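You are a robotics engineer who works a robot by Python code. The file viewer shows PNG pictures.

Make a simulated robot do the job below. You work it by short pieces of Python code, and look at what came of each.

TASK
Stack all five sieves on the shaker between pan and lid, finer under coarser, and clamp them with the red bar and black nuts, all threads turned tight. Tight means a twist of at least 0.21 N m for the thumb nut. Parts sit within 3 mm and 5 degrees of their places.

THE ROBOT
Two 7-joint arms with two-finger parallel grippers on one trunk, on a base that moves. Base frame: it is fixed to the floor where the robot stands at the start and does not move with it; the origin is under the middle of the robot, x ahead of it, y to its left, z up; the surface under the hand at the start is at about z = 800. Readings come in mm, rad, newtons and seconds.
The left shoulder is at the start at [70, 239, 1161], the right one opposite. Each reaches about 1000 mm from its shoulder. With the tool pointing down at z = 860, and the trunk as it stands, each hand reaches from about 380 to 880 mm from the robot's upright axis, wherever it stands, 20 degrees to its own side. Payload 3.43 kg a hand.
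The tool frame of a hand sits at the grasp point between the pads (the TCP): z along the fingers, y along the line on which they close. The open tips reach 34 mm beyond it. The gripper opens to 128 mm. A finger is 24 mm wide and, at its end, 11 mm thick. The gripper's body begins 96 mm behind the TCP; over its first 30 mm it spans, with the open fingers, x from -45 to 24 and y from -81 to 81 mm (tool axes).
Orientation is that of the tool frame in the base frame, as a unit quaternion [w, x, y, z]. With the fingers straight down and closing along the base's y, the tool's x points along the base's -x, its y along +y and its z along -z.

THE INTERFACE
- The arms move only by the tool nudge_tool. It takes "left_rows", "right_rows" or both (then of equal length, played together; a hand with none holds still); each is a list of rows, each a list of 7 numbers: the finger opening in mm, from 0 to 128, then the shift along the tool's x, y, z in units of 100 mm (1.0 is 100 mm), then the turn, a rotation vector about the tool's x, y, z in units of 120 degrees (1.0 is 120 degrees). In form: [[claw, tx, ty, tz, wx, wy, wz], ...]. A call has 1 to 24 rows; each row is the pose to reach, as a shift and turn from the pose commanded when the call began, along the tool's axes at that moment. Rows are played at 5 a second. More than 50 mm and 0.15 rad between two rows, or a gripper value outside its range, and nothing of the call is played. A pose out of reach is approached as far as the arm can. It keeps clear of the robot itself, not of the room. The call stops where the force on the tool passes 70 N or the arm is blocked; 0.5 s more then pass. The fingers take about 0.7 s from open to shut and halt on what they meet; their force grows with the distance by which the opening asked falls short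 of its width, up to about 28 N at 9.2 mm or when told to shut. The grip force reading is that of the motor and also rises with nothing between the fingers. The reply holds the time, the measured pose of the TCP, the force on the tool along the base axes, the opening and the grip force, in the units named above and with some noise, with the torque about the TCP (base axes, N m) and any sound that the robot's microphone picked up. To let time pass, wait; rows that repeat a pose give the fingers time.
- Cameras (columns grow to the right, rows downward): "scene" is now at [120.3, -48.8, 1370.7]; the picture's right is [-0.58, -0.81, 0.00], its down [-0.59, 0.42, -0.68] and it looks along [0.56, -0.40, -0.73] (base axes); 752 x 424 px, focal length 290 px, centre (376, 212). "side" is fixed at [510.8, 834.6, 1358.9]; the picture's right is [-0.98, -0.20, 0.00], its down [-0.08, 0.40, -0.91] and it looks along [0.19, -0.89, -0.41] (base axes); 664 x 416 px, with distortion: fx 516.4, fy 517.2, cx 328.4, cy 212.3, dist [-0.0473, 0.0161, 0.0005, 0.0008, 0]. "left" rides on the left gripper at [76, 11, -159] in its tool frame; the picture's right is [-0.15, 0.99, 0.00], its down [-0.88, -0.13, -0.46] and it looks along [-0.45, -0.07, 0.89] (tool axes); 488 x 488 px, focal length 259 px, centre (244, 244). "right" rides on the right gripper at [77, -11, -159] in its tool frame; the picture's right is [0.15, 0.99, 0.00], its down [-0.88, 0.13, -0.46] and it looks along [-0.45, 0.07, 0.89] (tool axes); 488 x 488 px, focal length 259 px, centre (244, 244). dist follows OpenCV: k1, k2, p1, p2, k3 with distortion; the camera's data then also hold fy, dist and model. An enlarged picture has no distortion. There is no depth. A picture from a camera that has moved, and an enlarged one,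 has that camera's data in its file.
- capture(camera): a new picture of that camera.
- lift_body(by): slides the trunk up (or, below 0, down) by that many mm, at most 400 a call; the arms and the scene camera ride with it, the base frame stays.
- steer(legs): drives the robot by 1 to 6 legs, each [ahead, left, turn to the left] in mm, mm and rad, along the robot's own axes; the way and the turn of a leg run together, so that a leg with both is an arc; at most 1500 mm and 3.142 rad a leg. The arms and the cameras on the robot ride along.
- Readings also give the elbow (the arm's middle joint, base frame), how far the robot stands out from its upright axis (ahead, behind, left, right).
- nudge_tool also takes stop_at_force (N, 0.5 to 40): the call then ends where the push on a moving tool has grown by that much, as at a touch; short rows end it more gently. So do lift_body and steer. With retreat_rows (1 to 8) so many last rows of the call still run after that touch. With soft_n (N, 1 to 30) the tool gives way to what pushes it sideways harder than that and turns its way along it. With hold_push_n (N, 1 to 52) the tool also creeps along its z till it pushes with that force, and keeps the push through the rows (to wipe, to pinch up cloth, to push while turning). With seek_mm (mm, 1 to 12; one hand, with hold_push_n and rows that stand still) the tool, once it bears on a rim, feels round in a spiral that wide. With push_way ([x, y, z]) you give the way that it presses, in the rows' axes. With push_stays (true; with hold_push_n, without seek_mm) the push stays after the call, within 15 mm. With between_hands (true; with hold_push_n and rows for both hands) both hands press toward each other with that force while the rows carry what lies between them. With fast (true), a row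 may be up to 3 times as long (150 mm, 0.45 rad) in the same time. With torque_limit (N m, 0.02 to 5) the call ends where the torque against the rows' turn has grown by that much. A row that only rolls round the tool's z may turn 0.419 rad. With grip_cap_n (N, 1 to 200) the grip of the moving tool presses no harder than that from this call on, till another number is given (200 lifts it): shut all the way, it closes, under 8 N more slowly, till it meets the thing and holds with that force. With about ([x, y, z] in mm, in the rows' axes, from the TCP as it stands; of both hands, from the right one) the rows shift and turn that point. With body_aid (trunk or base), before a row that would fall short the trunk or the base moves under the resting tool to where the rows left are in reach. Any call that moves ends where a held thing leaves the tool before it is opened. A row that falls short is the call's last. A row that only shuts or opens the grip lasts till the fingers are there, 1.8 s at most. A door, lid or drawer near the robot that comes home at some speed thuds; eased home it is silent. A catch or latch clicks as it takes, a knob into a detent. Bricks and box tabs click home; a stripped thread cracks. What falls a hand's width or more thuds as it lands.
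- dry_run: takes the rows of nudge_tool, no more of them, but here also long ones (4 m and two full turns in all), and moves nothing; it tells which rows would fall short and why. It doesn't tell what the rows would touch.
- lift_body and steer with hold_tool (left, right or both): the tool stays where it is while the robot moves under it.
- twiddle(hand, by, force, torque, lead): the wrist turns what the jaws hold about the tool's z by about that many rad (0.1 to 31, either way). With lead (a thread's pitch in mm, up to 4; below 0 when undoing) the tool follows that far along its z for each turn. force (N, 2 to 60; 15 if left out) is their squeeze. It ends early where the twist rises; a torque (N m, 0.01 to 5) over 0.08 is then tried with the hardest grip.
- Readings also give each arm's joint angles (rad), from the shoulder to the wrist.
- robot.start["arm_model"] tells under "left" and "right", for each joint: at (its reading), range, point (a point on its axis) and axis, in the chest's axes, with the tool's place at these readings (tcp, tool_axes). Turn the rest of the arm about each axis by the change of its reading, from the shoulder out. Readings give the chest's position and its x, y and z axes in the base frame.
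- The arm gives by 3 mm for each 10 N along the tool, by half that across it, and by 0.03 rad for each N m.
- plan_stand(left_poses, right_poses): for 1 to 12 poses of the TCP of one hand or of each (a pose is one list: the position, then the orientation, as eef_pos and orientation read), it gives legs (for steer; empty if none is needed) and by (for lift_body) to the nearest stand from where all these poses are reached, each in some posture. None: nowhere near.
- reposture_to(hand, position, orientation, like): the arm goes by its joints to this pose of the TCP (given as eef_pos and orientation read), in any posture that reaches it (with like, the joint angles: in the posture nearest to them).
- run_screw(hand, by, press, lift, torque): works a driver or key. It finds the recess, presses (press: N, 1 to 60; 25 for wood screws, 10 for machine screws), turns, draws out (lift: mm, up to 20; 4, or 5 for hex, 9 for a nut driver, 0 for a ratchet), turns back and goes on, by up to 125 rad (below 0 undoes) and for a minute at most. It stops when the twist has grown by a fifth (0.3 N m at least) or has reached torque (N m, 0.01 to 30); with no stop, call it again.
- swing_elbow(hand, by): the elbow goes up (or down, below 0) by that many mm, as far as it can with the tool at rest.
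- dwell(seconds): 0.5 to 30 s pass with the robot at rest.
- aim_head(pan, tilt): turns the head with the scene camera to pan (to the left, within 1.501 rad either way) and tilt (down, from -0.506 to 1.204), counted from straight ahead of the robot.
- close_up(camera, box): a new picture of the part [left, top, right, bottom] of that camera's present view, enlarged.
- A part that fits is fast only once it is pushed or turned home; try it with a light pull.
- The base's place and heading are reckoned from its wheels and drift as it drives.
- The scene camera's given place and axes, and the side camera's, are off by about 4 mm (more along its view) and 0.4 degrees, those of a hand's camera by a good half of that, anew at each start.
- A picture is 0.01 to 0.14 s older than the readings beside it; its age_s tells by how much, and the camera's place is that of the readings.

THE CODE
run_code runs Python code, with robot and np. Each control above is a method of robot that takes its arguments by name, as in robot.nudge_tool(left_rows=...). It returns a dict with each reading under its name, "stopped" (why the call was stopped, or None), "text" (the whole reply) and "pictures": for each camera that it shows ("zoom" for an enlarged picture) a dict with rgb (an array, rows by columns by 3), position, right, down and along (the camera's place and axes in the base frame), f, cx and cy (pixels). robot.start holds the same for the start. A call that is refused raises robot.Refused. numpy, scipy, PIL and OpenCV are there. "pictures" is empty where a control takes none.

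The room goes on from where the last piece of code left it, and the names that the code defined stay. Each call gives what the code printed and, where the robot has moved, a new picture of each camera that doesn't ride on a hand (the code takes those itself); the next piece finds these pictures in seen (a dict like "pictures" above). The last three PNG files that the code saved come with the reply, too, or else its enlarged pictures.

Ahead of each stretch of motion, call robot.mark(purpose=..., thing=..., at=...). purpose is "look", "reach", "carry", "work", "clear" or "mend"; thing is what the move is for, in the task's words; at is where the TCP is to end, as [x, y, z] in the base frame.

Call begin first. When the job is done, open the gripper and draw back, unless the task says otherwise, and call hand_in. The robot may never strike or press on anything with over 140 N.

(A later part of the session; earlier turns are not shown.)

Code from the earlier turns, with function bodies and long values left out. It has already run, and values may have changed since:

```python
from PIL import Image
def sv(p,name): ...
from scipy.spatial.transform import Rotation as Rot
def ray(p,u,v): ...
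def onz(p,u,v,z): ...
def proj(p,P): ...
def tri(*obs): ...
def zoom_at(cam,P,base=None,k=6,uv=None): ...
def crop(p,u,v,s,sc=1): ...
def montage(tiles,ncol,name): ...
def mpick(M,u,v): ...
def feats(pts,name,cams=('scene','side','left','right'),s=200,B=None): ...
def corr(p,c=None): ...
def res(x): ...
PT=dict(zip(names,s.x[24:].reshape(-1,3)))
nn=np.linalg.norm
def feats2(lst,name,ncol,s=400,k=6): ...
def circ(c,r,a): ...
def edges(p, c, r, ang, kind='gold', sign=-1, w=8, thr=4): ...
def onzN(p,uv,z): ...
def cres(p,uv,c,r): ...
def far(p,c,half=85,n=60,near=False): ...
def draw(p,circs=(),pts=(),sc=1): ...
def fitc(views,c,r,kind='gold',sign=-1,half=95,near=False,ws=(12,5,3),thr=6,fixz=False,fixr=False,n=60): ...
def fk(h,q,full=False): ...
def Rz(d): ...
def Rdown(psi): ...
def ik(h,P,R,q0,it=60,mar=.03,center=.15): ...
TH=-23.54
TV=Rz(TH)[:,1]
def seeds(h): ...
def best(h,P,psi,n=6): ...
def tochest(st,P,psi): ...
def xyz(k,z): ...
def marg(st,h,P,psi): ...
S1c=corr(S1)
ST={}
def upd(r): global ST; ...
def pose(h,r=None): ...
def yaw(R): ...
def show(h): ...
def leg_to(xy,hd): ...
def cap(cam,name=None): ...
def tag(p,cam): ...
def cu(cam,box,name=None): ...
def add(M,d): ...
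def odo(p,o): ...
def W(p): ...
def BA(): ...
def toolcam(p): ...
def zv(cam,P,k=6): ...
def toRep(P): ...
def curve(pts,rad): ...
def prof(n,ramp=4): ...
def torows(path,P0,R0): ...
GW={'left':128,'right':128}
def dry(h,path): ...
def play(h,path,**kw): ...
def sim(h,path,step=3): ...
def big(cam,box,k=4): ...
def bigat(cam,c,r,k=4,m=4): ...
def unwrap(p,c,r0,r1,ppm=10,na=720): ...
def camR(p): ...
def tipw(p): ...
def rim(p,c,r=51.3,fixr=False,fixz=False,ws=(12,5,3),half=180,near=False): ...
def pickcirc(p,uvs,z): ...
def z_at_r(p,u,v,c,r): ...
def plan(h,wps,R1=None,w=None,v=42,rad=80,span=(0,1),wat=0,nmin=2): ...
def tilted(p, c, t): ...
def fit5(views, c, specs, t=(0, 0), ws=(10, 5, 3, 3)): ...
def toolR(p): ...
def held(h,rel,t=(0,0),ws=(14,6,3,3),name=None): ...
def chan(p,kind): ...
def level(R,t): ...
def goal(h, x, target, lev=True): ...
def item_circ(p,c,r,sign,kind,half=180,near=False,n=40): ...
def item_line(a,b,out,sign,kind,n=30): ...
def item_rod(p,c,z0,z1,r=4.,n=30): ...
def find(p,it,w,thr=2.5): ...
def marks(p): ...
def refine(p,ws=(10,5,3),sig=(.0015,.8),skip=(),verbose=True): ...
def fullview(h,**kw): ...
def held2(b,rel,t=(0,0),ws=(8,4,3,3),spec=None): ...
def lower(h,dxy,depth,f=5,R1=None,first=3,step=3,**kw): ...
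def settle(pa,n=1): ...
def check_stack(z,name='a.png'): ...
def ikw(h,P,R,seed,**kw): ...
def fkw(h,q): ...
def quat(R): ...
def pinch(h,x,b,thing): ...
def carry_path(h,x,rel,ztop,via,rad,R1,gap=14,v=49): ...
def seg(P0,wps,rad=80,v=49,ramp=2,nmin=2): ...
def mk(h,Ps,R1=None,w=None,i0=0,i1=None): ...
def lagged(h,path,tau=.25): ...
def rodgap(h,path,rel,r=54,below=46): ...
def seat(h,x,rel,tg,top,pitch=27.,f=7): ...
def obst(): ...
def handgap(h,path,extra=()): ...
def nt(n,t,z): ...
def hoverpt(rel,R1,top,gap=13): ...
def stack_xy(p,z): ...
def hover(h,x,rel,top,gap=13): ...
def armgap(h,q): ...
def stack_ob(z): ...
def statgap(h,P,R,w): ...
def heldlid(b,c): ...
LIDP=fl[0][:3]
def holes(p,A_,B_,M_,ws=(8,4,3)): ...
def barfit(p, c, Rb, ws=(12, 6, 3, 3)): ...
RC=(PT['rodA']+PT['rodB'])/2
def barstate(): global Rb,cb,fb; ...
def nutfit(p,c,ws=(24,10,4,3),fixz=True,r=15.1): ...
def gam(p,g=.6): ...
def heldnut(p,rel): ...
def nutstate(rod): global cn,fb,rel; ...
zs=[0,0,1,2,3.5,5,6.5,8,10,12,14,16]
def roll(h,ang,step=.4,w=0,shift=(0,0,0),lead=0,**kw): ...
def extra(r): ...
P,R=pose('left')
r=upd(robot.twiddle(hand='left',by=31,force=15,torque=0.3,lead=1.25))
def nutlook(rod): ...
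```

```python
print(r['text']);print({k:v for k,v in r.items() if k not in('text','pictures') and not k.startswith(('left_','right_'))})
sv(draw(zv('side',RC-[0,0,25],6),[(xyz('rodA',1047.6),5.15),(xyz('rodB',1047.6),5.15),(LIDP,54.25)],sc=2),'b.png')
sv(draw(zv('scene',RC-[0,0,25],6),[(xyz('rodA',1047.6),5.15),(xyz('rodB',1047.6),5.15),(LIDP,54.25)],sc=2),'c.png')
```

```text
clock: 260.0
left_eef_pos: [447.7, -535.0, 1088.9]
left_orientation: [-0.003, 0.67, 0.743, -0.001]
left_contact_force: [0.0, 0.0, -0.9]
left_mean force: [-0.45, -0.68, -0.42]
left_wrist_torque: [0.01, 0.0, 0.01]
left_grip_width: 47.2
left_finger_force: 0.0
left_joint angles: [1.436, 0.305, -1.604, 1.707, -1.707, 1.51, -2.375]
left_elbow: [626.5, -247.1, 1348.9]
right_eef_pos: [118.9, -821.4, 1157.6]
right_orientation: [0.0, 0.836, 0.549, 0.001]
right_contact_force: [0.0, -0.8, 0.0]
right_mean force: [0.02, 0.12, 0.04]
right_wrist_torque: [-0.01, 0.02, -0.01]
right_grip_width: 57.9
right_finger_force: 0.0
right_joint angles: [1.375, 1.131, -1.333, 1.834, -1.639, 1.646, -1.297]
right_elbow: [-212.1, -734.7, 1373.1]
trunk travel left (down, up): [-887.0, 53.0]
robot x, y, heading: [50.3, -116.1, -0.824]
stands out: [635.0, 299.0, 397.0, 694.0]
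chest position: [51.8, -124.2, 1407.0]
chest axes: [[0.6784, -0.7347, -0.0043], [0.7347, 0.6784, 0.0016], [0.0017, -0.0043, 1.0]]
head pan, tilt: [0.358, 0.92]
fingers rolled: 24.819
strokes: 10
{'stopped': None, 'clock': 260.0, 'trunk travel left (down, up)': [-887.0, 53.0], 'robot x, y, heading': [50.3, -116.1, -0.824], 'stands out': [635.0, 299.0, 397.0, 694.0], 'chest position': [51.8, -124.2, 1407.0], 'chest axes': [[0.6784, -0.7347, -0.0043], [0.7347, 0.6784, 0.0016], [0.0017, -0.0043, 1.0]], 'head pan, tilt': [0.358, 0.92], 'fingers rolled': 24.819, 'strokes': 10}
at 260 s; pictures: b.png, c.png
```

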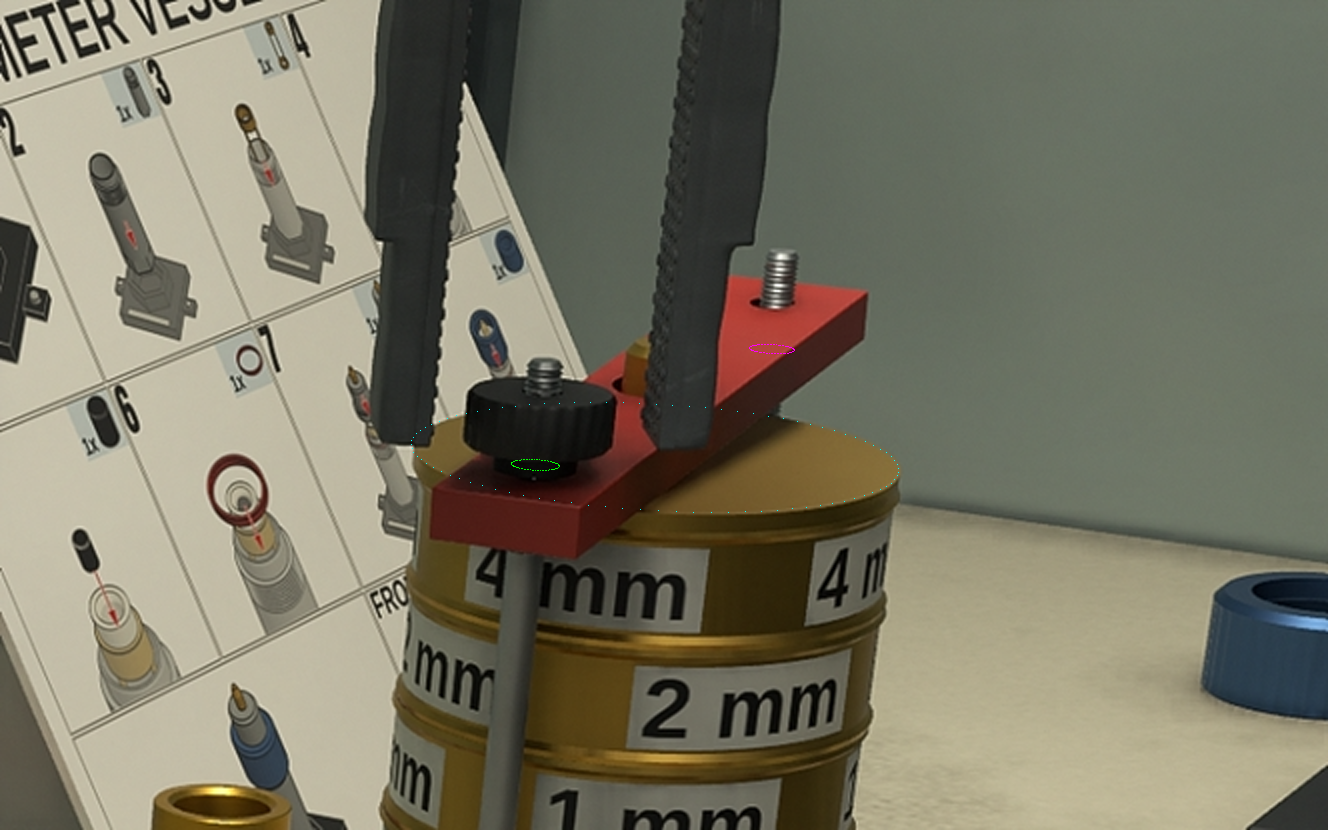

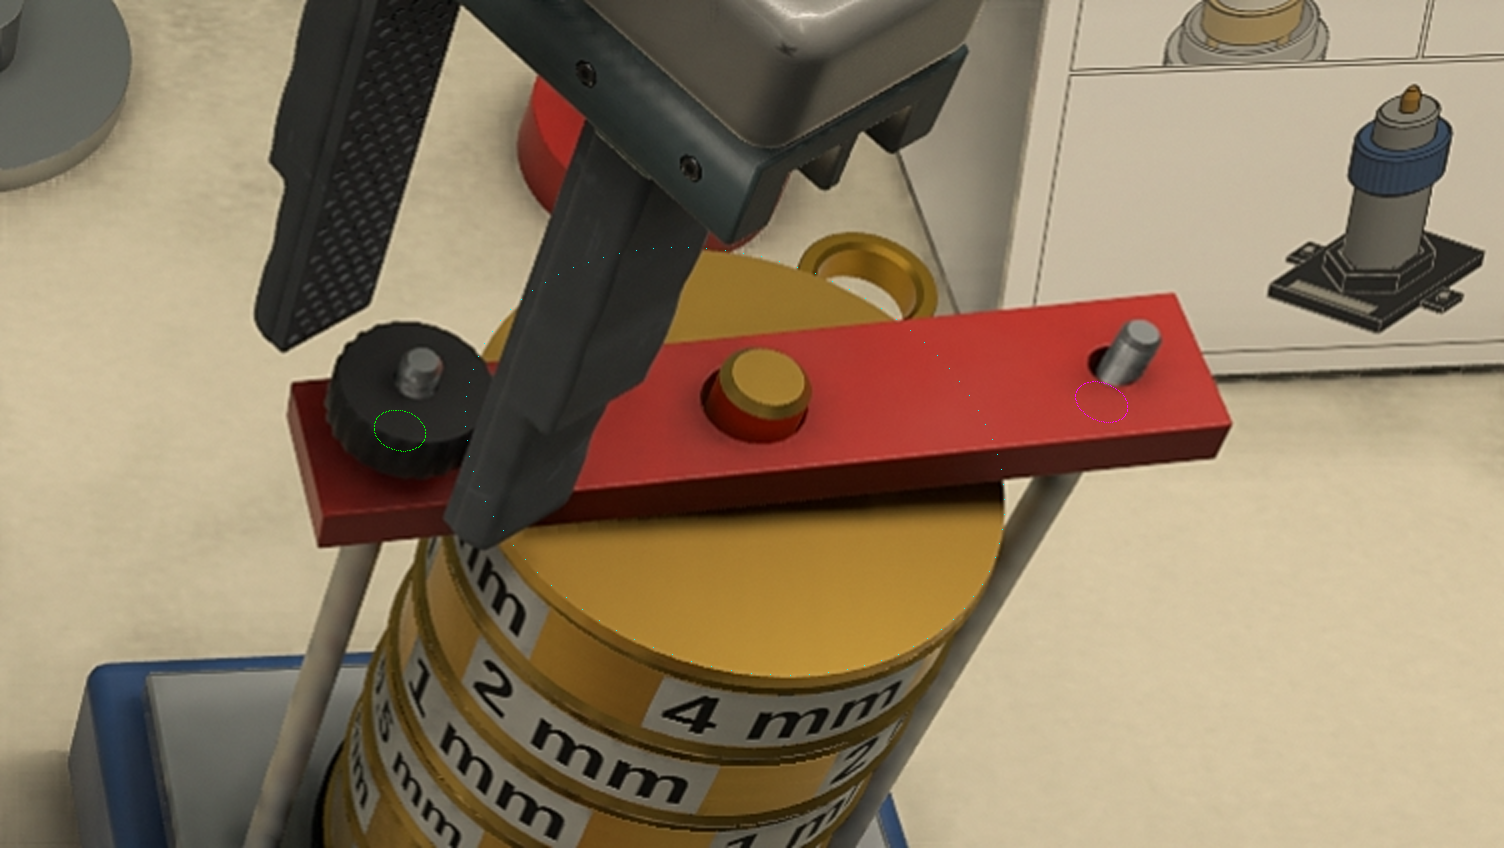

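```python
def nutz(rod,z0=1064):
    z=zv('left',PT[rod]-[0,0,5],5)
    best=None
    a=fitc([z],PT[rod],3.03,'lum',-1,half=180,thr=2,ws=(14,6,3),fixz=True,fixr=True);c=a[0][:3]
    o=fitc([z],np.r_[c[:2],z0],15.15,'log',0,half=70,near=True,thr=.8,ws=(8,4,3),fixz=True,fixr=True)
    d=o[0][:3]-z['position'];u=d[:2]/nn(d[:2]);zz=z['position'][2]+d[2]*((c[:2]-z['position'][:2])@u)/nn(d[:2])
    print('nut top z %.2f'%zz,a[1:],o[1:],'rod - tip',(c-tipw(z)).round(2));return zz,c-tipw(z)
def barz(name='b.png'):
    z=zv('side',RC-[0,0,25],6);s_=zv('scene',RC-[0,0,25],6)
    ov=[(xyz('rodA',1047.6),5.15),(xyz('rodB',1047.6),5.15),(LIDP,54.25)]
    Image.fromarray(np.hstack([draw(z,ov,sc=2)['rgb'][100:700,300:1000],draw(s_,ov,sc=2)['rgb'][150:750,230:1280]])).save(name)
zz,dd=nutz('rodA',1063.3)
robot.mark(purpose='mend',thing='black nut',at=(pose('left')[0]-[0,0,3.5]).tolist())
P,R=pose('left');P1=P+[dd[0],dd[1],-3.2]
play('left',[(GW['left'],P1,R)]*2+[(0,P1,R)],grip_cap_n=200)
roll('left',-3.6,lead=1.25)
nutz('rodA',1064);barz()
```

```text
nut top z 1062.81 (0.22, [60]) (0.01, [60]) rod - tip [-0.29 -0.87 14.73]
left t 262.0 stop: None P [ 447.2 -534.6 1084.5] yaw -84.0 tilt [-0.007  0.004] F [0.7, 1.0, 0.5] T [-0.04, 0.0, -0.01] w 30.2 gf 27.7 
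   q [1.433, 0.304, -1.607, 1.702, -1.71, 1.508, -2.377] elb [623.5, -247.5, 1349.0] chest [53.1, -124.1, 1406.6]
   ["left joints allow a turn about the tool's z of: [0.524, -5.585]"]
left t 264.4 stop: None P [ 445.9 -534.2 1084.4] yaw 122.4 tilt [-0.002  0.001] F [1.4, 7.3, 1.1] T [-0.05, 0.11, -0.03] w 30.2 gf 27.8 
   q [1.265, 0.288, -1.379, 1.703, -1.852, 1.707, 1.185] elb [614.7, -237.5, 1288.2] chest [52.7, -121.4, 1406.6]
["left joints allow a turn about the tool's z of: [4.189, -1.92]"] dz -0.1
nut top z 1063.87 (0.01, [60]) (0.01, [60]) rod - tip [ 0.08  0.02 18.06]
at 264 s; pictures: scene, side, b.png
```

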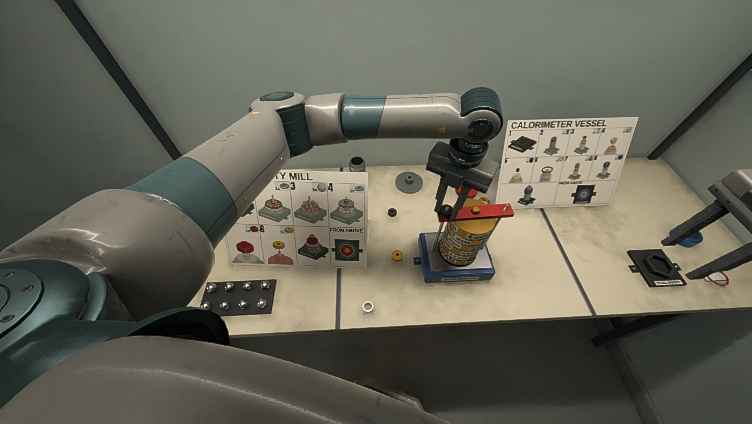

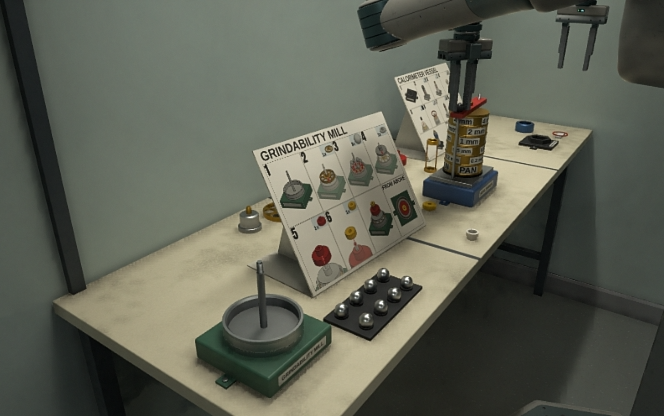

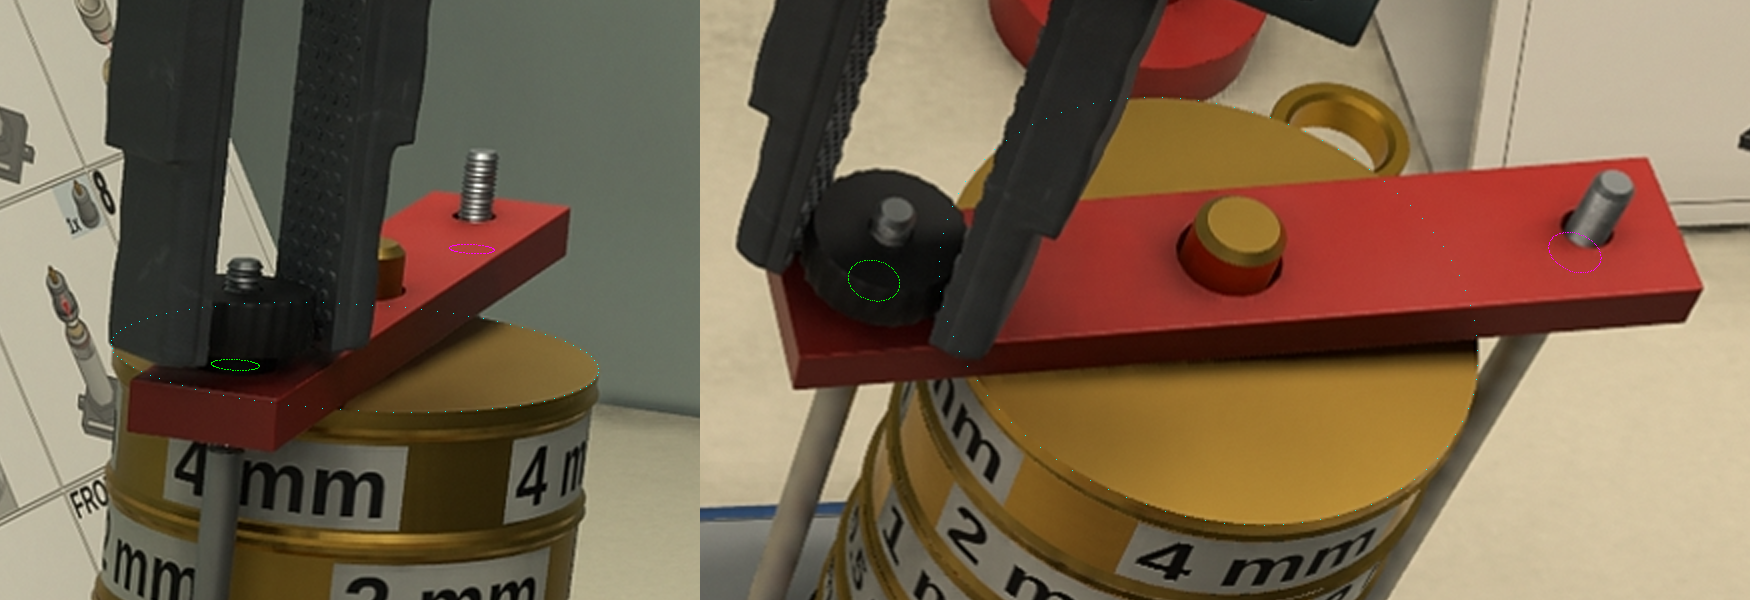

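```python
roll('left',-1.7,lead=1.25,shift=(.15,.9,.2))
nutz('rodA',1064);barz()
```

```text
left t 266.2 stop: None P [ 446.6 -535.7 1084.8] yaw -140.5 tilt [ 0.001 -0.002] F [2.1, 0.1, -0.5] T [-0.07, 0.01, -0.06] w 30.2 gf 27.7 
   q [1.18, 0.269, -1.258, 1.707, -1.929, 1.805, 2.85] elb [601.0, -238.3, 1253.2] chest [52.6, -123.9, 1406.1]
["left joints allow a turn about the tool's z of: [5.934, -0.175]"] dz 0.4
nut top z 1063.80 (0.25, [60]) (0.21, [59]) rod - tip [-0.62 -0.27 16.11]
at 266 s; pictures: scene, side, b.png
```

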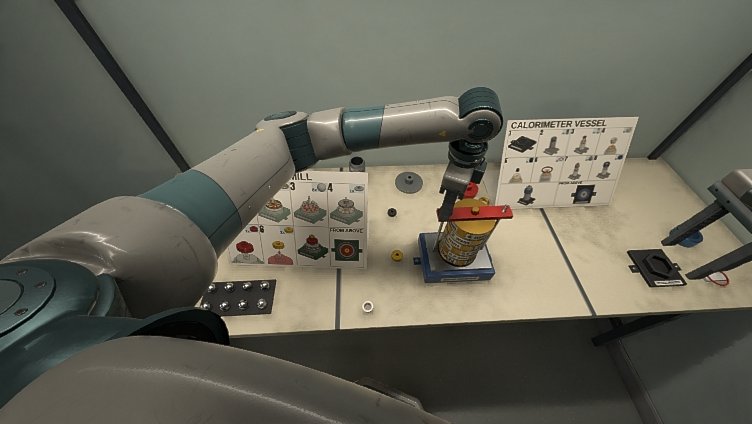

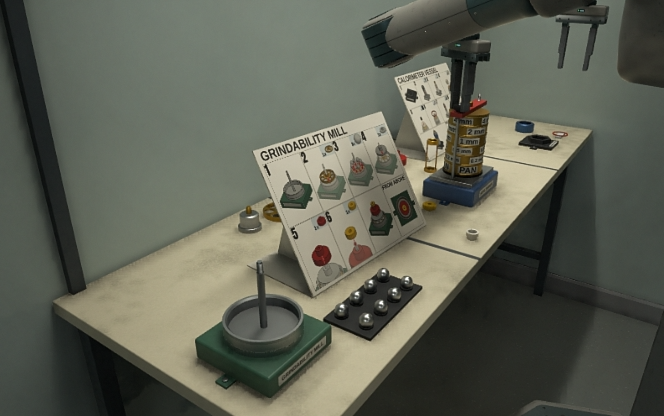

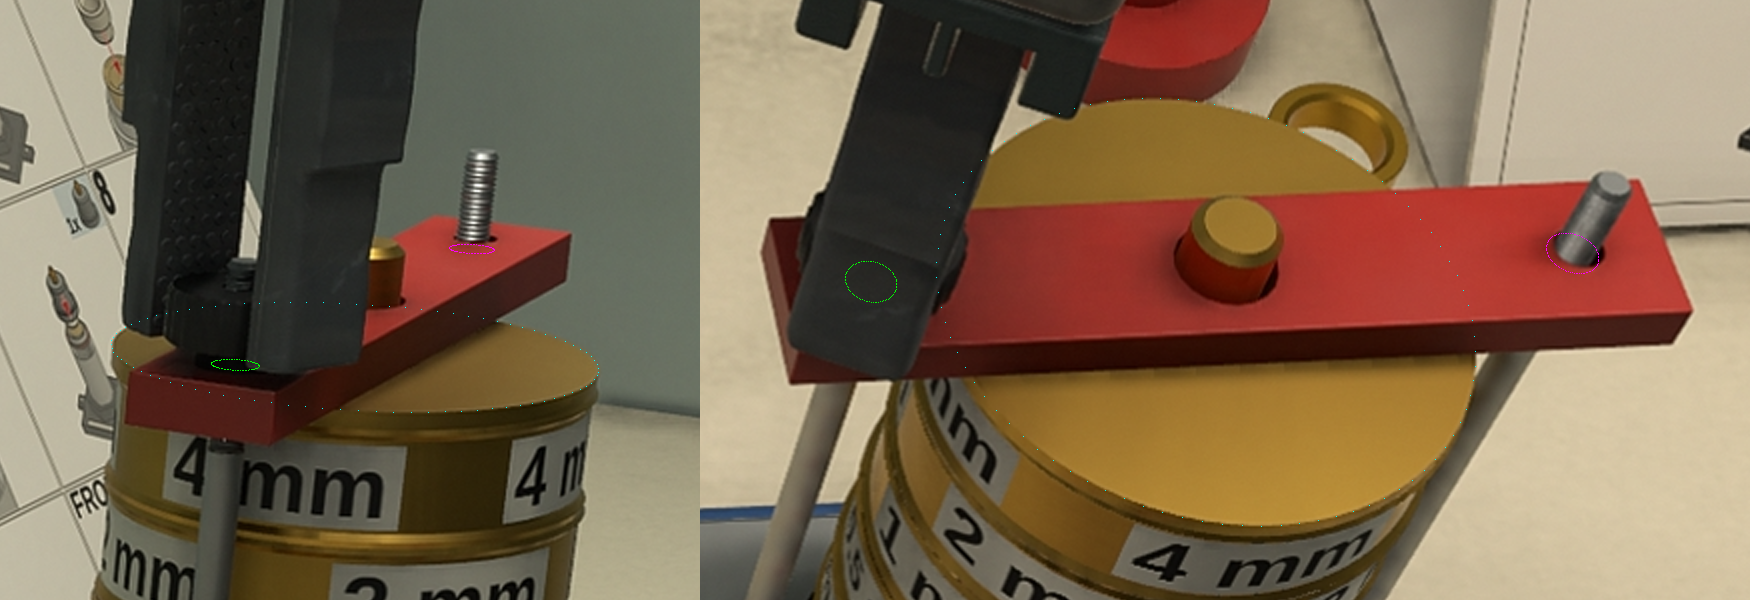

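```python
for ps in (70,90,110,130):
    print(ps,statgap('left',toRep(xyz('nut2',838.5)),Rdown(TH+ps),50))
R_=Rdown(TH+95);t_=toRep(xyz('nut2',838.5))
for dz in (0,45):
  ST['chest position'][2]+=dz
  for sd in ([1.0,.3,-1.3,1.2,-1.9,1.3,0],[1.1,.3,-1.7,1.2,-1.7,1.1,0],[1.2,.3,-2.0,1.2,-1.4,1.0,0],[1.35,.3,-2.3,1.2,-1.2,.8,0],[1.45,.2,-2.5,1.2,-1.,.7,0]):
    q,e,m,el=ikw('left',t_,R_,sd,center=0);print(dz,q.round(2),round(e,1),el.round(),armgap('left',q))
  ST['chest position'][2]-=dz
# forearm radius from the early picture
zr_=S1c;pts=None
for u,v0,v1 in((552,164,213),(580,178,200),(595,163,217),(640,160,219),(720,157,223)):
    d=nn(np.array([433,-412,1428])-S1c['position']);dep=(np.array([433,-412,1428])-S1c['position'])@S1c['along'];print(u,round((u-552)*dep/289.6),round((v1-v0)/2*dep/289.6))
sv(zv('scene',PT['nut2']+[0,0,20],4),'a.png')
```

```text
70 {'rodA': 112, 'rodB': 187, 'card': 38, 'mill': 624, 'stack': 86}
90 {'rodA': 125, 'rodB': 198, 'card': 38, 'mill': 644, 'stack': 110}
110 {'rodA': 124, 'rodB': 224, 'card': 50, 'mill': 660, 'stack': 116}
130 {'rodA': 122, 'rodB': 219, 'card': 53, 'mill': 635, 'stack': 118}
0 [ 1.03  0.31 -1.41  0.91 -1.98  1.25 -0.44] 0.0 [ 592. -206. 1194.] [192, 44]
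0 [ 1.15  0.31 -1.74  0.91 -1.73  1.1  -0.39] 0.0 [ 605. -220. 1231.] [207, 54]
0 [ 1.25  0.28 -2.    0.91 -1.51  0.97 -0.38] 0.0 [ 608. -238. 1262.] [226, 63]
0 [ 1.34  0.23 -2.26  0.91 -1.27  0.85 -0.41] 0.0 [ 603. -259. 1289.] [247, 70]
0 [ 1.39  0.18 -2.43  0.91 -1.09  0.77 -0.46] 0.0 [ 596. -275. 1304.] [261, 74]
45 [ 0.98  0.23 -1.41  0.73 -1.98  1.16 -0.53] 0.0 [ 565. -224. 1220.] [220, 52]
45 [ 1.08  0.23 -1.73  0.73 -1.71  1.04 -0.49] 0.0 [ 577. -236. 1248.] [230, 59]
45 [ 1.16  0.21 -1.98  0.73 -1.48  0.94 -0.49] 0.0 [ 580. -251. 1270.] [243, 65]
45 [ 1.23  0.17 -2.23  0.73 -1.24  0.85 -0.51] 0.0 [ 578. -267. 1289.] [257, 71]
45 [ 1.27  0.14 -2.39  0.73 -1.07  0.79 -0.55] 0.0 [ 573. -279. 1301.] [266, 74]
552 0 35
580 39 16
595 61 38
640 124 42
720 237 47
at 266 s; pictures: a.png
```

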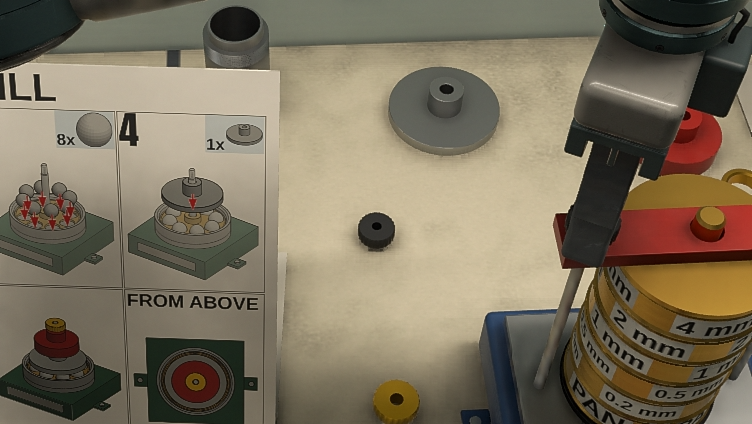

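```python
P,R=pose('left')
robot.mark(purpose='clear',thing='black nut',at=(P+[0,0,55]).tolist())
play('left',[(52,P,R)]+mk('left',seg(P,[P+[0,0,55]],v=30),w=52))
RL=Rdown(TH+112);tg=toRep(xyz('nut2',890))
robot.mark(purpose='reach',thing='second black nut',at=[float(tg[0]),float(tg[1]),838])
upd(robot.swing_elbow(hand='left',by=175));show('left')
P,R=pose('left')
pa=plan('left',[np.r_[tg[:2]-8*TV[:2],1135],tg],RL,rad=60,span=(0,.55),v=40);g2=handgap('left',pa);d=dry('left',pa);print(len(pa),g2,d)
q,e,m,el=ikw('left',tg-[0,0,52],RL,ST['left_joint angles'][:6]+[0],center=0);print(q.round(2),el.round(),armgap('left',q))
barz()
```

```text
left t 267.7 stop: None P [ 446.7 -536.4 1140. ] yaw -140.4 tilt [ 0.003 -0.001] F [-0.7, 0.0, 0.9] T [0.02, 0.01, -0.01] w 51.9 gf 0.0 
   q [1.321, 0.281, -1.307, 1.726, -1.787, 1.792, 2.904] elb [615.7, -246.4, 1313.6] chest [52.2, -124.1, 1405.9]
   ["left joints allow a turn about the tool's z of: [5.934, -0.175]"]
left t 269.3 stop: None P [ 446.4 -536.1 1140.1] yaw -140.4 tilt [ 0.003 -0.001] F [0.2, 0.0, -1.6] T [-0.02, -0.03, 0.01] w 51.9 gf 0.1 
   q [1.805, 0.251, -1.965, 1.726, -1.389, 1.208, 2.915] elb [608.8, -256.4, 1493.9] chest [51.0, -123.6, 1406.1]
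32 {'rodA': 37, 'rodB': 115, 'card': 49, 'mill': 658, 'stack': 70} every row is in reach
[ 1.29  0.25 -2.12  0.91 -1.39  0.92 -0.1 ] [ 604. -248. 1274.] [236, 66]
at 269 s; pictures: scene, side, b.png
```

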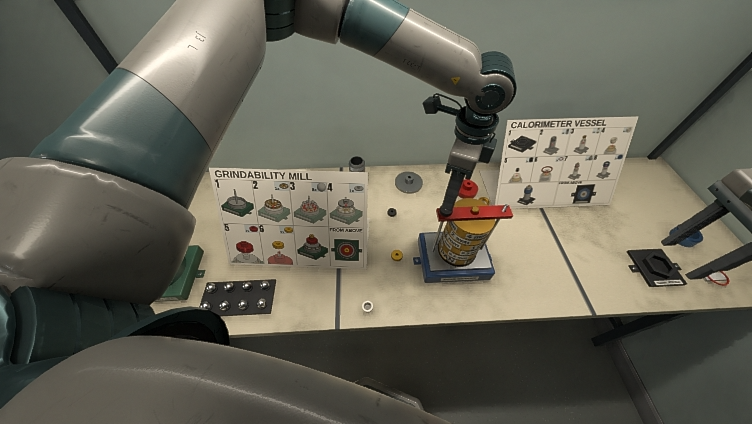

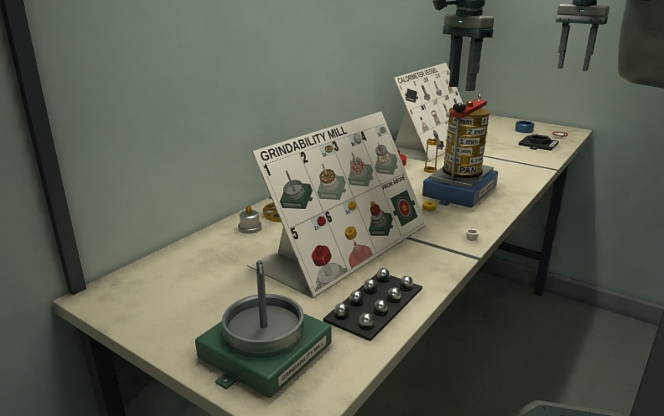

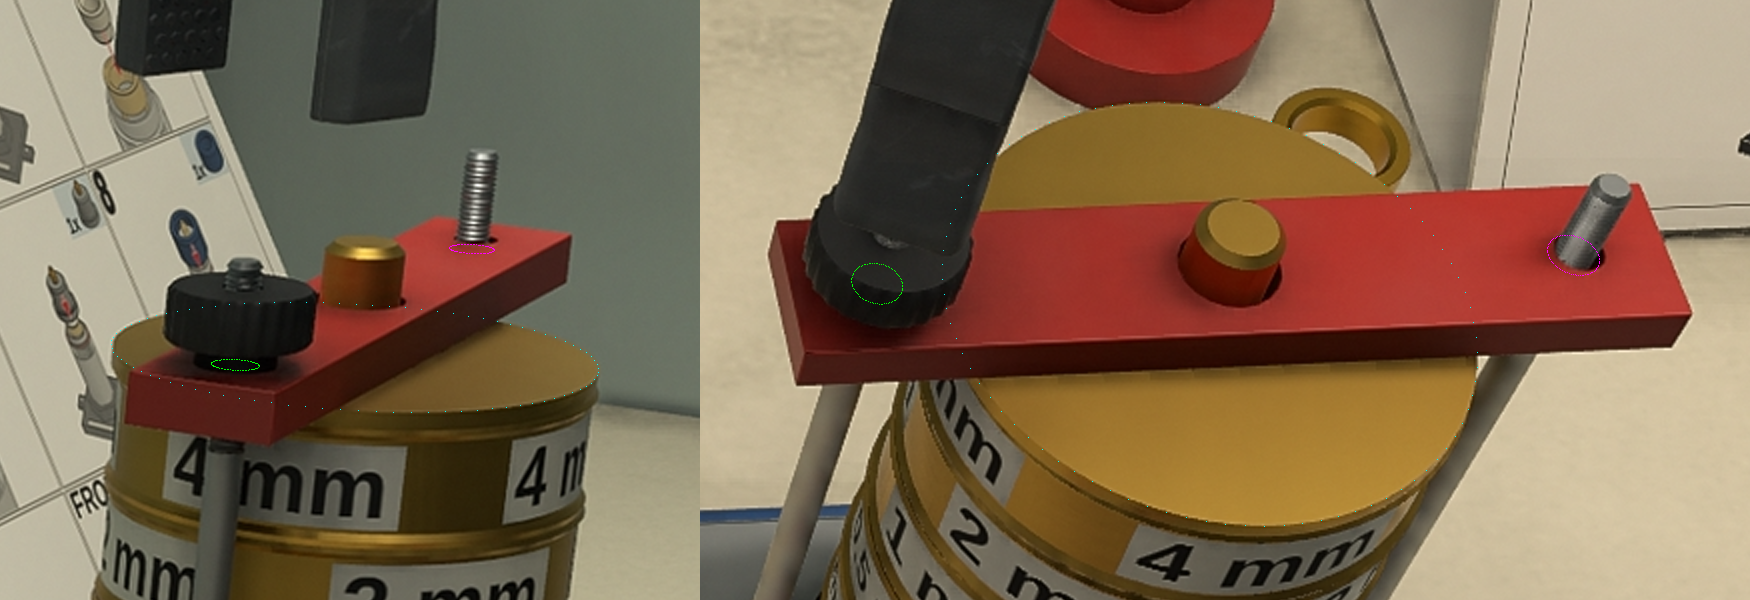

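```python
RL=Rdown(TH+135)
A=seg(P,[np.r_[tg[:2]-8*TV[:2],1135],tg],60,v=30,ramp=3);pa=settle(mk('left',A,RL,i1=13));g2=handgap('left',pa);d=dry('left',pa);print(len(pa),g2,d)
assert d=='every row is in reach' and min(g2.values())>25
play('left',pa);print('arm gap',armgap('left',ST['left_joint angles']))
q,e,m,el=ikw('left',tg-[0,0,52],RL,ST['left_joint angles'],center=0);print(q.round(2),el.round(),armgap('left',q))
z=zv('left',PT['nut2'],5);cn=nutfit(z,PT['nut2'],ws=(20,10,4,3));print('tip',tipw(z),'rel',toolR(z).T@(cn-tipw(z)),toolR(z)[:,2])
montage([draw(gam(z),[(cn,4.35)]),cap('left')],2,'a.png');sv(zv('side',PT['c2'],4),'b.png')
```

```text
19 {'rodA': 37, 'rodB': 110, 'card': 50, 'mill': 630, 'stack': 70} every row is in reach
left t 273.3 stop: None P [ 655.  -514.1  891.2] yaw 111.3 tilt [-0.007  0.004] F [0.7, -0.4, -0.9] T [-0.01, 0.0, -0.01] w 51.9 gf 0.0 
   q [1.325, 0.354, -1.946, 1.089, -1.566, 1.058, 0.401] elb [635.1, -217.5, 1295.8] chest [53.1, -122.5, 1406.7]
   ["left joints allow a turn about the tool's z of: [3.316, -2.618]"]
arm gap [250, 103]
[ 1.23  0.28 -1.94  0.91 -1.56  1.    0.31] [ 607. -234. 1254.] [221, 60]
hole (array([ 657.532, -515.307,  816.74 ,    4.338]), 0.02, [60]) top (array([ 657.535, -515.337,  816.74 ,   15.148]), 0.01, [60])
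tip [ 656.805 -513.387  858.293] rel [ 2.276 -0.197 41.538] [-0.007  0.003 -1.   ]
at 273 s; pictures: scene, side, a.png, b.png
```

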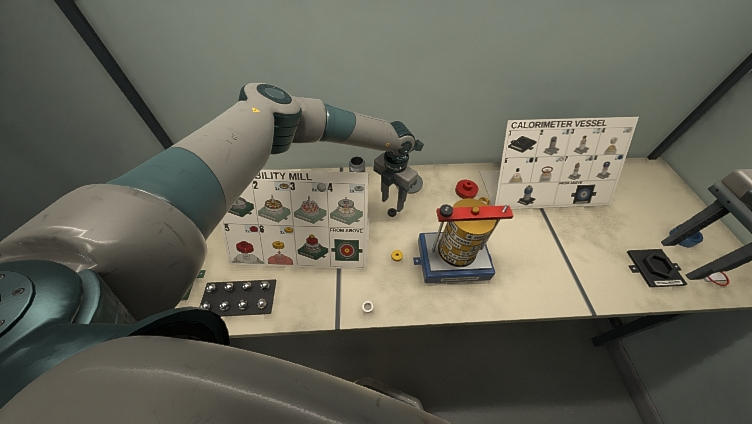

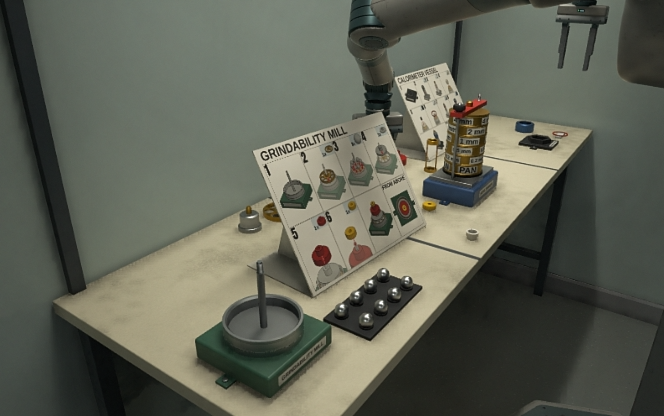

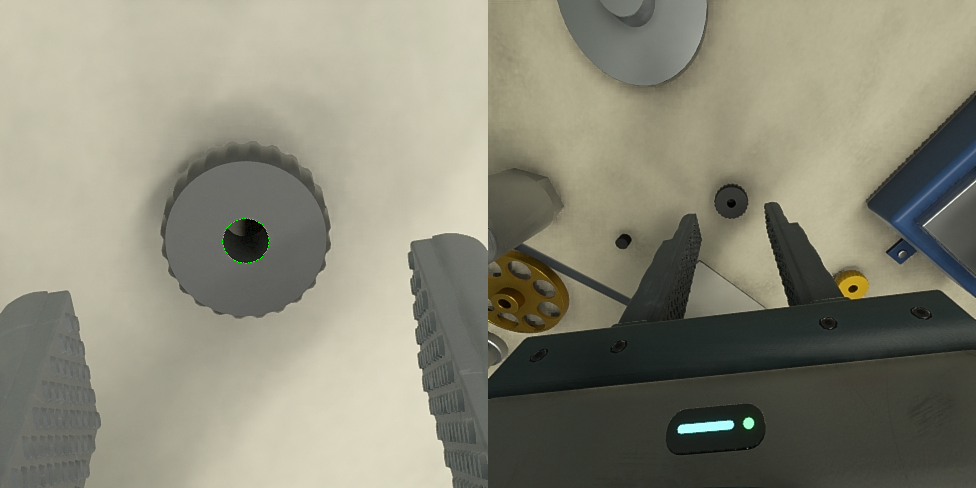

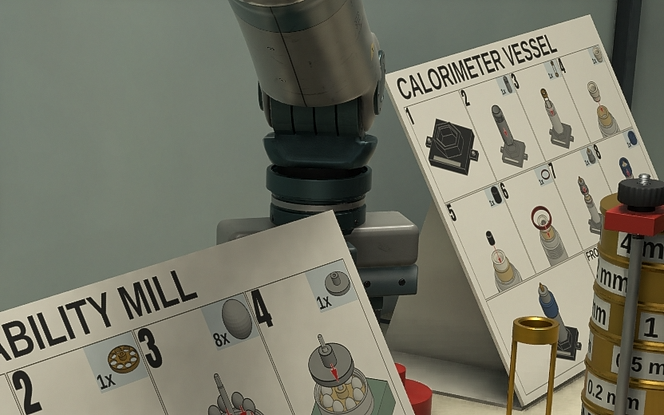

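```python
upd(robot.swing_elbow(hand='left',by=40));show('left')
z=zv('left',PT['nut2'],5);cn=nutfit(z,cn,ws=(20,10,4,3));P,R=pose('left')
tz=toolR(z)[:,2];R1=Rot.from_rotvec(np.cross(tz,[0,0,-1])*.7).as_matrix()@R
tg=P+np.r_[cn[:2],805.6]-tipw(z);print(tg,tz)
q,e,m,el=ikw('left',tg,R1,ST['left_joint angles'],center=0);ag=armgap('left',q);print(ag);assert ag[1]>62
play('left',settle(plan('left',[tg],R1,v=16)));print(armgap('left',ST['left_joint angles']))
z=zv('left',PT['nut2'],5);cn=nutfit(z,cn,ws=(20,10,4,3));print('tip',tipw(z),'d',cn-tipw(z),'rel',toolR(z).T@(cn-tipw(z)),toolR(z)[:,2])
sv(draw(gam(z),[(cn,4.35)]),'a.png')
```

```text
left t 274.6 stop: None P [ 655.1 -514.4  891. ] yaw 111.4 tilt [-0.005  0.003] F [-0.3, 0.9, -0.1] T [0.0, -0.02, -0.02] w 51.9 gf 0.0 
   q [1.457, 0.279, -2.272, 1.089, -1.285, 0.876, 0.37] elb [623.8, -248.5, 1339.4] chest [53.0, -122.8, 1406.4]
hole (array([ 657.463, -515.252,  816.74 ,    4.331]), 0.04, [60]) top (array([ 657.468, -515.282,  816.74 ,   15.161]), 0.01, [60])
[ 655.745 -515.817  838.476] [-0.006  0.002 -1.   ]
[247, 70]
left t 276.1 stop: None P [ 658.  -514.9  837.1] yaw 111.4 tilt [-0.002  0.004] F [0.2, -0.7, -0.2] T [0.05, -0.03, -0.03] w 51.9 gf 0.0 
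   q [1.319, 0.248, -2.189, 0.929, -1.346, 0.885, 0.307] elb [602.2, -250.5, 1281.1] chest [52.9, -122.8, 1406.6]
   ["left joints allow a turn about the tool's z of: [3.316, -2.793]"]
[243, 67]
hole (array([ 657.781, -514.9  ,  816.74 ,    4.333]), 0.03, [60]) top (array([ 657.771, -514.897,  816.74 ,   15.118]), 0.01, [60])
tip [ 658.409 -514.207  803.173] d [-0.628 -0.693 13.566] rel [  0.374   0.834 -13.568] [-0.001  0.003 -1.   ]
at 276 s; pictures: scene, side, a.png
```

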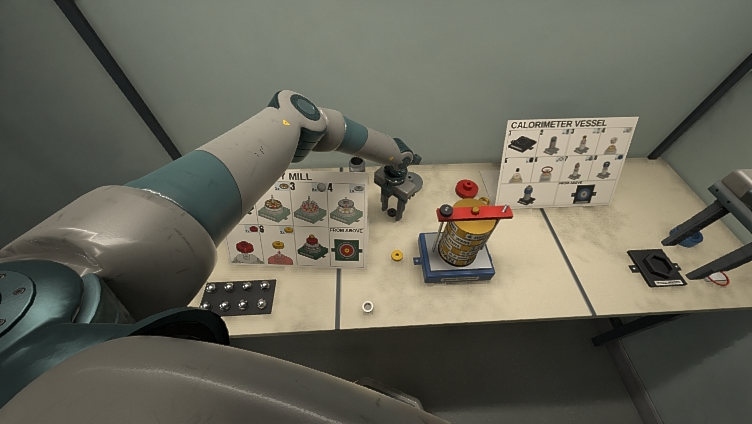

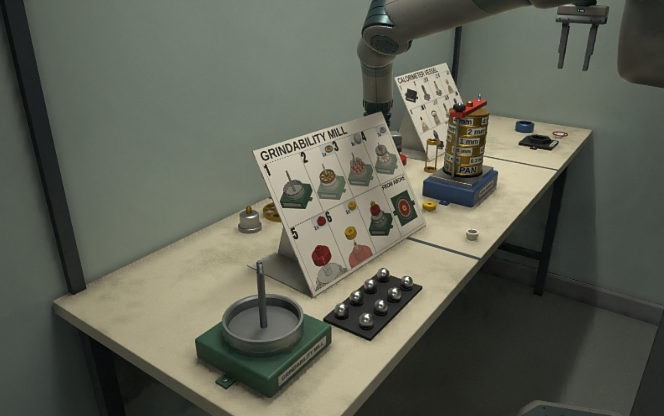

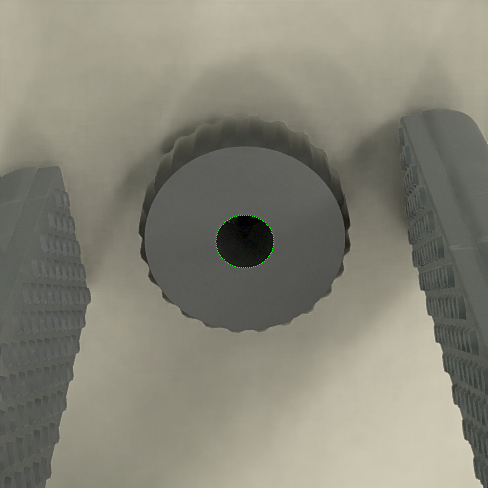

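```python
P,R=pose('left');P1=P+[-.5,-.5,1.7]
play('left',[(40,P1,R),(0,P1,R)],grip_cap_n=200)
z=zv('left',PT['nut2'],5);print('tip',tipw(z))
cn,rel=heldnut(z,np.array([0,0,-(816.7-tipw(z)[2])]))
assert 28<ST['left_grip_width']<34
P,R=pose('left');R1=Rdown(TH+220);tg=toRep(PT['rodB'])+[0,0,9+16.7+rel[2]+32.7]
A=seg(P,[P+[0,0,100]-8*TV,nt(760,-290,1140),tg+[0,0,22],tg],[60,90,18],v=40,ramp=4)
pa=settle(mk('left',A,R1,i0=4,i1=len(A)-2));g2=handgap('left',pa[:-4],[([-16,-16,22],[16,16,40])]);d=dry('left',pa);print(len(pa),g2,d)
q,e,m,el=ikw('left',tg,R1,ST['left_joint angles'][:6]+[2.3],center=0);print(q.round(2),e)
assert d=='every row is in reach' and min(g2.values())>12 and q[6]<2.85
robot.mark(purpose='carry',thing='second black nut',at=(tg-[0,0,26]).tolist())
play('left',pa);print(tg)
bot=nutstate('rodB')
```

```text
left t 276.9 stop: None P [ 655.8 -516.3  838.7] yaw 111.3 tilt [-0.004  0.001] F [-0.2, 0.5, -0.5] T [-0.02, -0.03, -0.01] w 30.5 gf 28.5 
   q [1.321, 0.25, -2.185, 0.932, -1.344, 0.883, 0.305] elb [606.0, -252.7, 1283.8] chest [52.9, -122.9, 1406.6]
   ["left joints allow a turn about the tool's z of: [3.316, -2.793]"]
tip [ 657.216 -515.619  804.784]
nut [ 657.31 -515.39  816.7 ] rel [ -0.18  -0.1  -11.91] (0.01, [60]) outer [-0.    0.05  0.  ] 15.26 tool z [-0.005 -0.002]
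19 {'rodA': 72, 'rodB': 31, 'card': 29, 'mill': 629, 'stack': 59} every row is in reach
[ 1.74 -0.11 -2.02  1.2  -1.23  1.21  2.32] 1.0140433208331625e-13
left t 281.5 stop: None P [ 387.5 -667.2 1115.5] yaw -163.4 tilt [-0.003  0.004] F [-1.4, -0.3, -0.9] T [0.0, 0.01, 0.0] w 30.5 gf 28.3 
   q [1.817, -0.143, -2.155, 1.22, -1.082, 1.107, 2.288] elb [487.6, -367.6, 1491.2] chest [52.1, -124.4, 1406.1]
   ["left joints allow a turn about the tool's z of: [5.236, -0.873]"]
[ 389.456 -666.867 1116.707]
left refine dpos [ 0.06  0.59 -0.22] drot [ 0.    0.03 -0.05] {'pA': (10, -0.3), 'pB': (19, -0.2), 'pF': (30, -0.6), 'rodB0': (18, -0.3), 'rodB1': (22, 0.0), 'ring': (30, 1.7), 'yellow': (24, 0.9), 'white': (24, -0.3)}
nut [ 389.93 -665.96 1095.08] rel [ -0.11  -0.13 -11.91] (0.28, [58]) outer [-0.18 -0.05  0.  ] 15.27 tool z [0.    0.003]
rod - nut bottom [ 0.28 -0.23 -8.35]
at 282 s; pictures: scene, side, a.png
```

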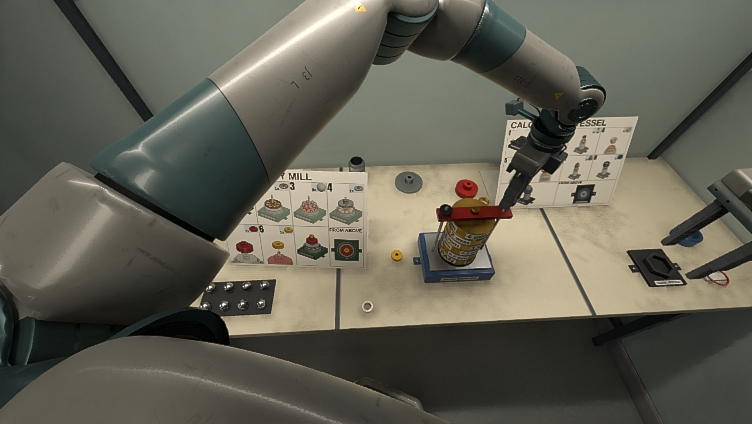

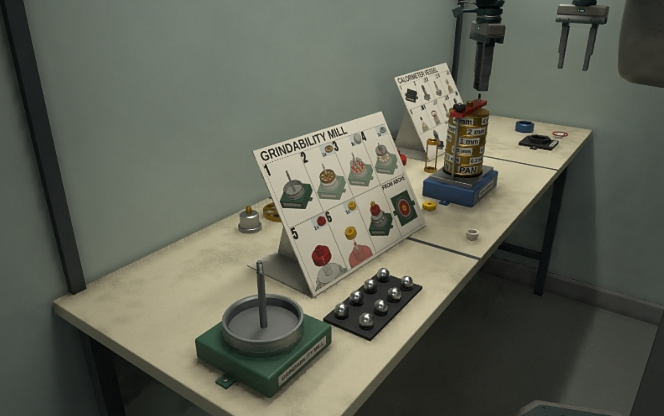

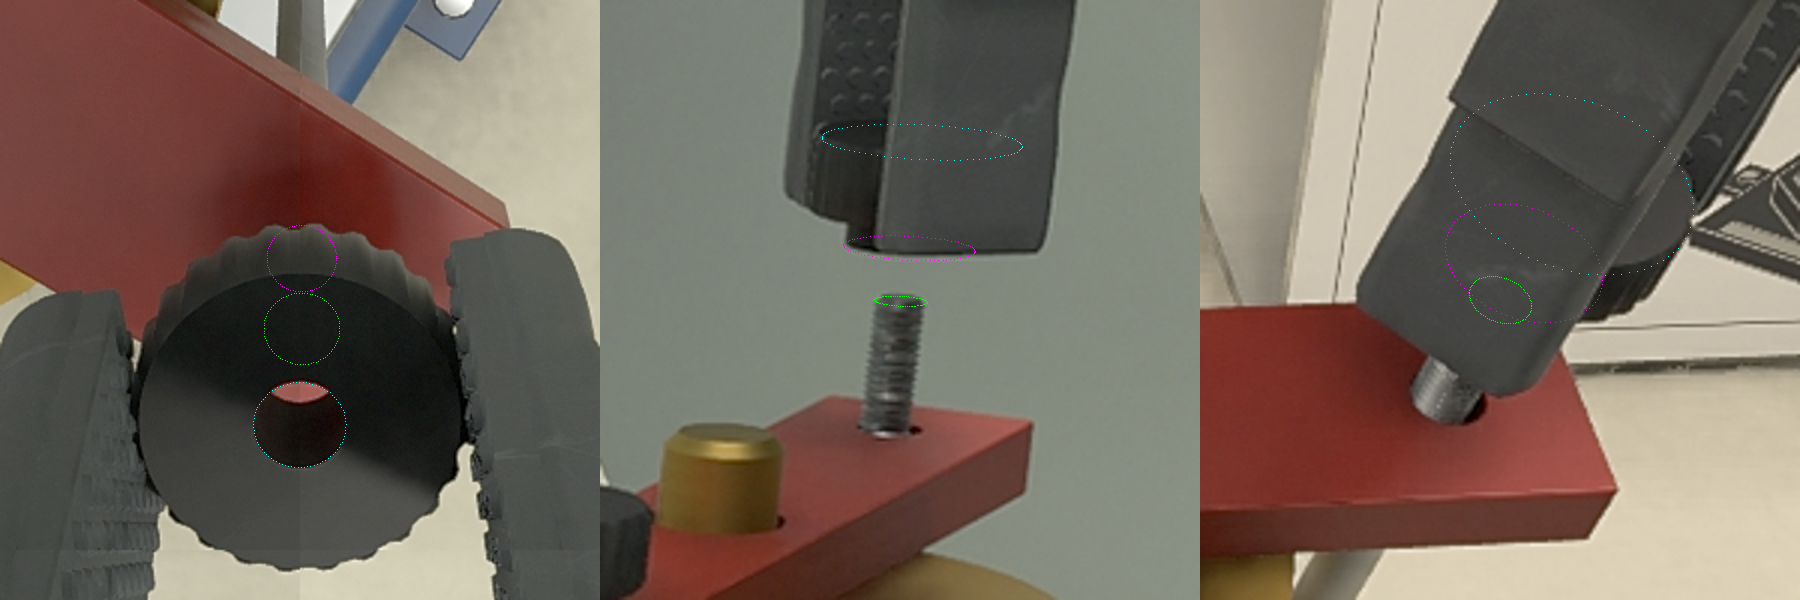

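```python
P,R=pose('left')
zs=[3,6,8,10,12,14,17,20,23,25,27,29]
play('left',[(0,P+[.1,-.25,-z],R) for z in zs],stop_at_force=5);print('down',P[2]-pose('left')[0][2])
bot=nutstate('rodB')
```

```text
left t 283.4 stop: stopped in row 7 (left hand): the force on the tool changed by as much as was asked; the commanded pose now lies on the row's line, as far along as the tool got P [ 389.2 -666.8 1105.9] yaw -163.4 tilt [-0.005  0.005] F [-0.7, -0.7, -0.3] T [0.02, 0.03, 0.0] w 30.5 gf 27.9 
   q [1.801, -0.147, -2.162, 1.213, -1.089, 1.098, 2.285] elb [487.7, -372.2, 1486.1] chest [51.9, -124.7, 1406.0]
   ["left joints allow a turn about the tool's z of: [5.236, -0.873]", "stopped in row 7 (left hand): the force on the tool changed by as much as was asked; the commanded pose now lies on the row's line, as far along as the tool got"]
down 9.599999999999909
left refine dpos [ 0.08 -0.33  0.93] drot [-0.01  0.04 -0.07] {'pA': (11, -0.5), 'pB': (19, -0.7), 'pF': (30, -0.8), 'rodB0': (19, -0.0), 'rodB1': (23, -0.2), 'ring': (30, 1.7), 'yellow': (24, 1.3), 'white': (24, -0.3)}
nut [ 390.26 -666.5  1084.62] rel [ -0.15  -0.14 -11.91] (0.03, [60]) outer [-0.2  -0.06  0.  ] 15.31 tool z [-0.     0.005]
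rod - nut bottom [-0.04  0.26  2.1 ]
at 283 s; pictures: scene, side, a.png
```

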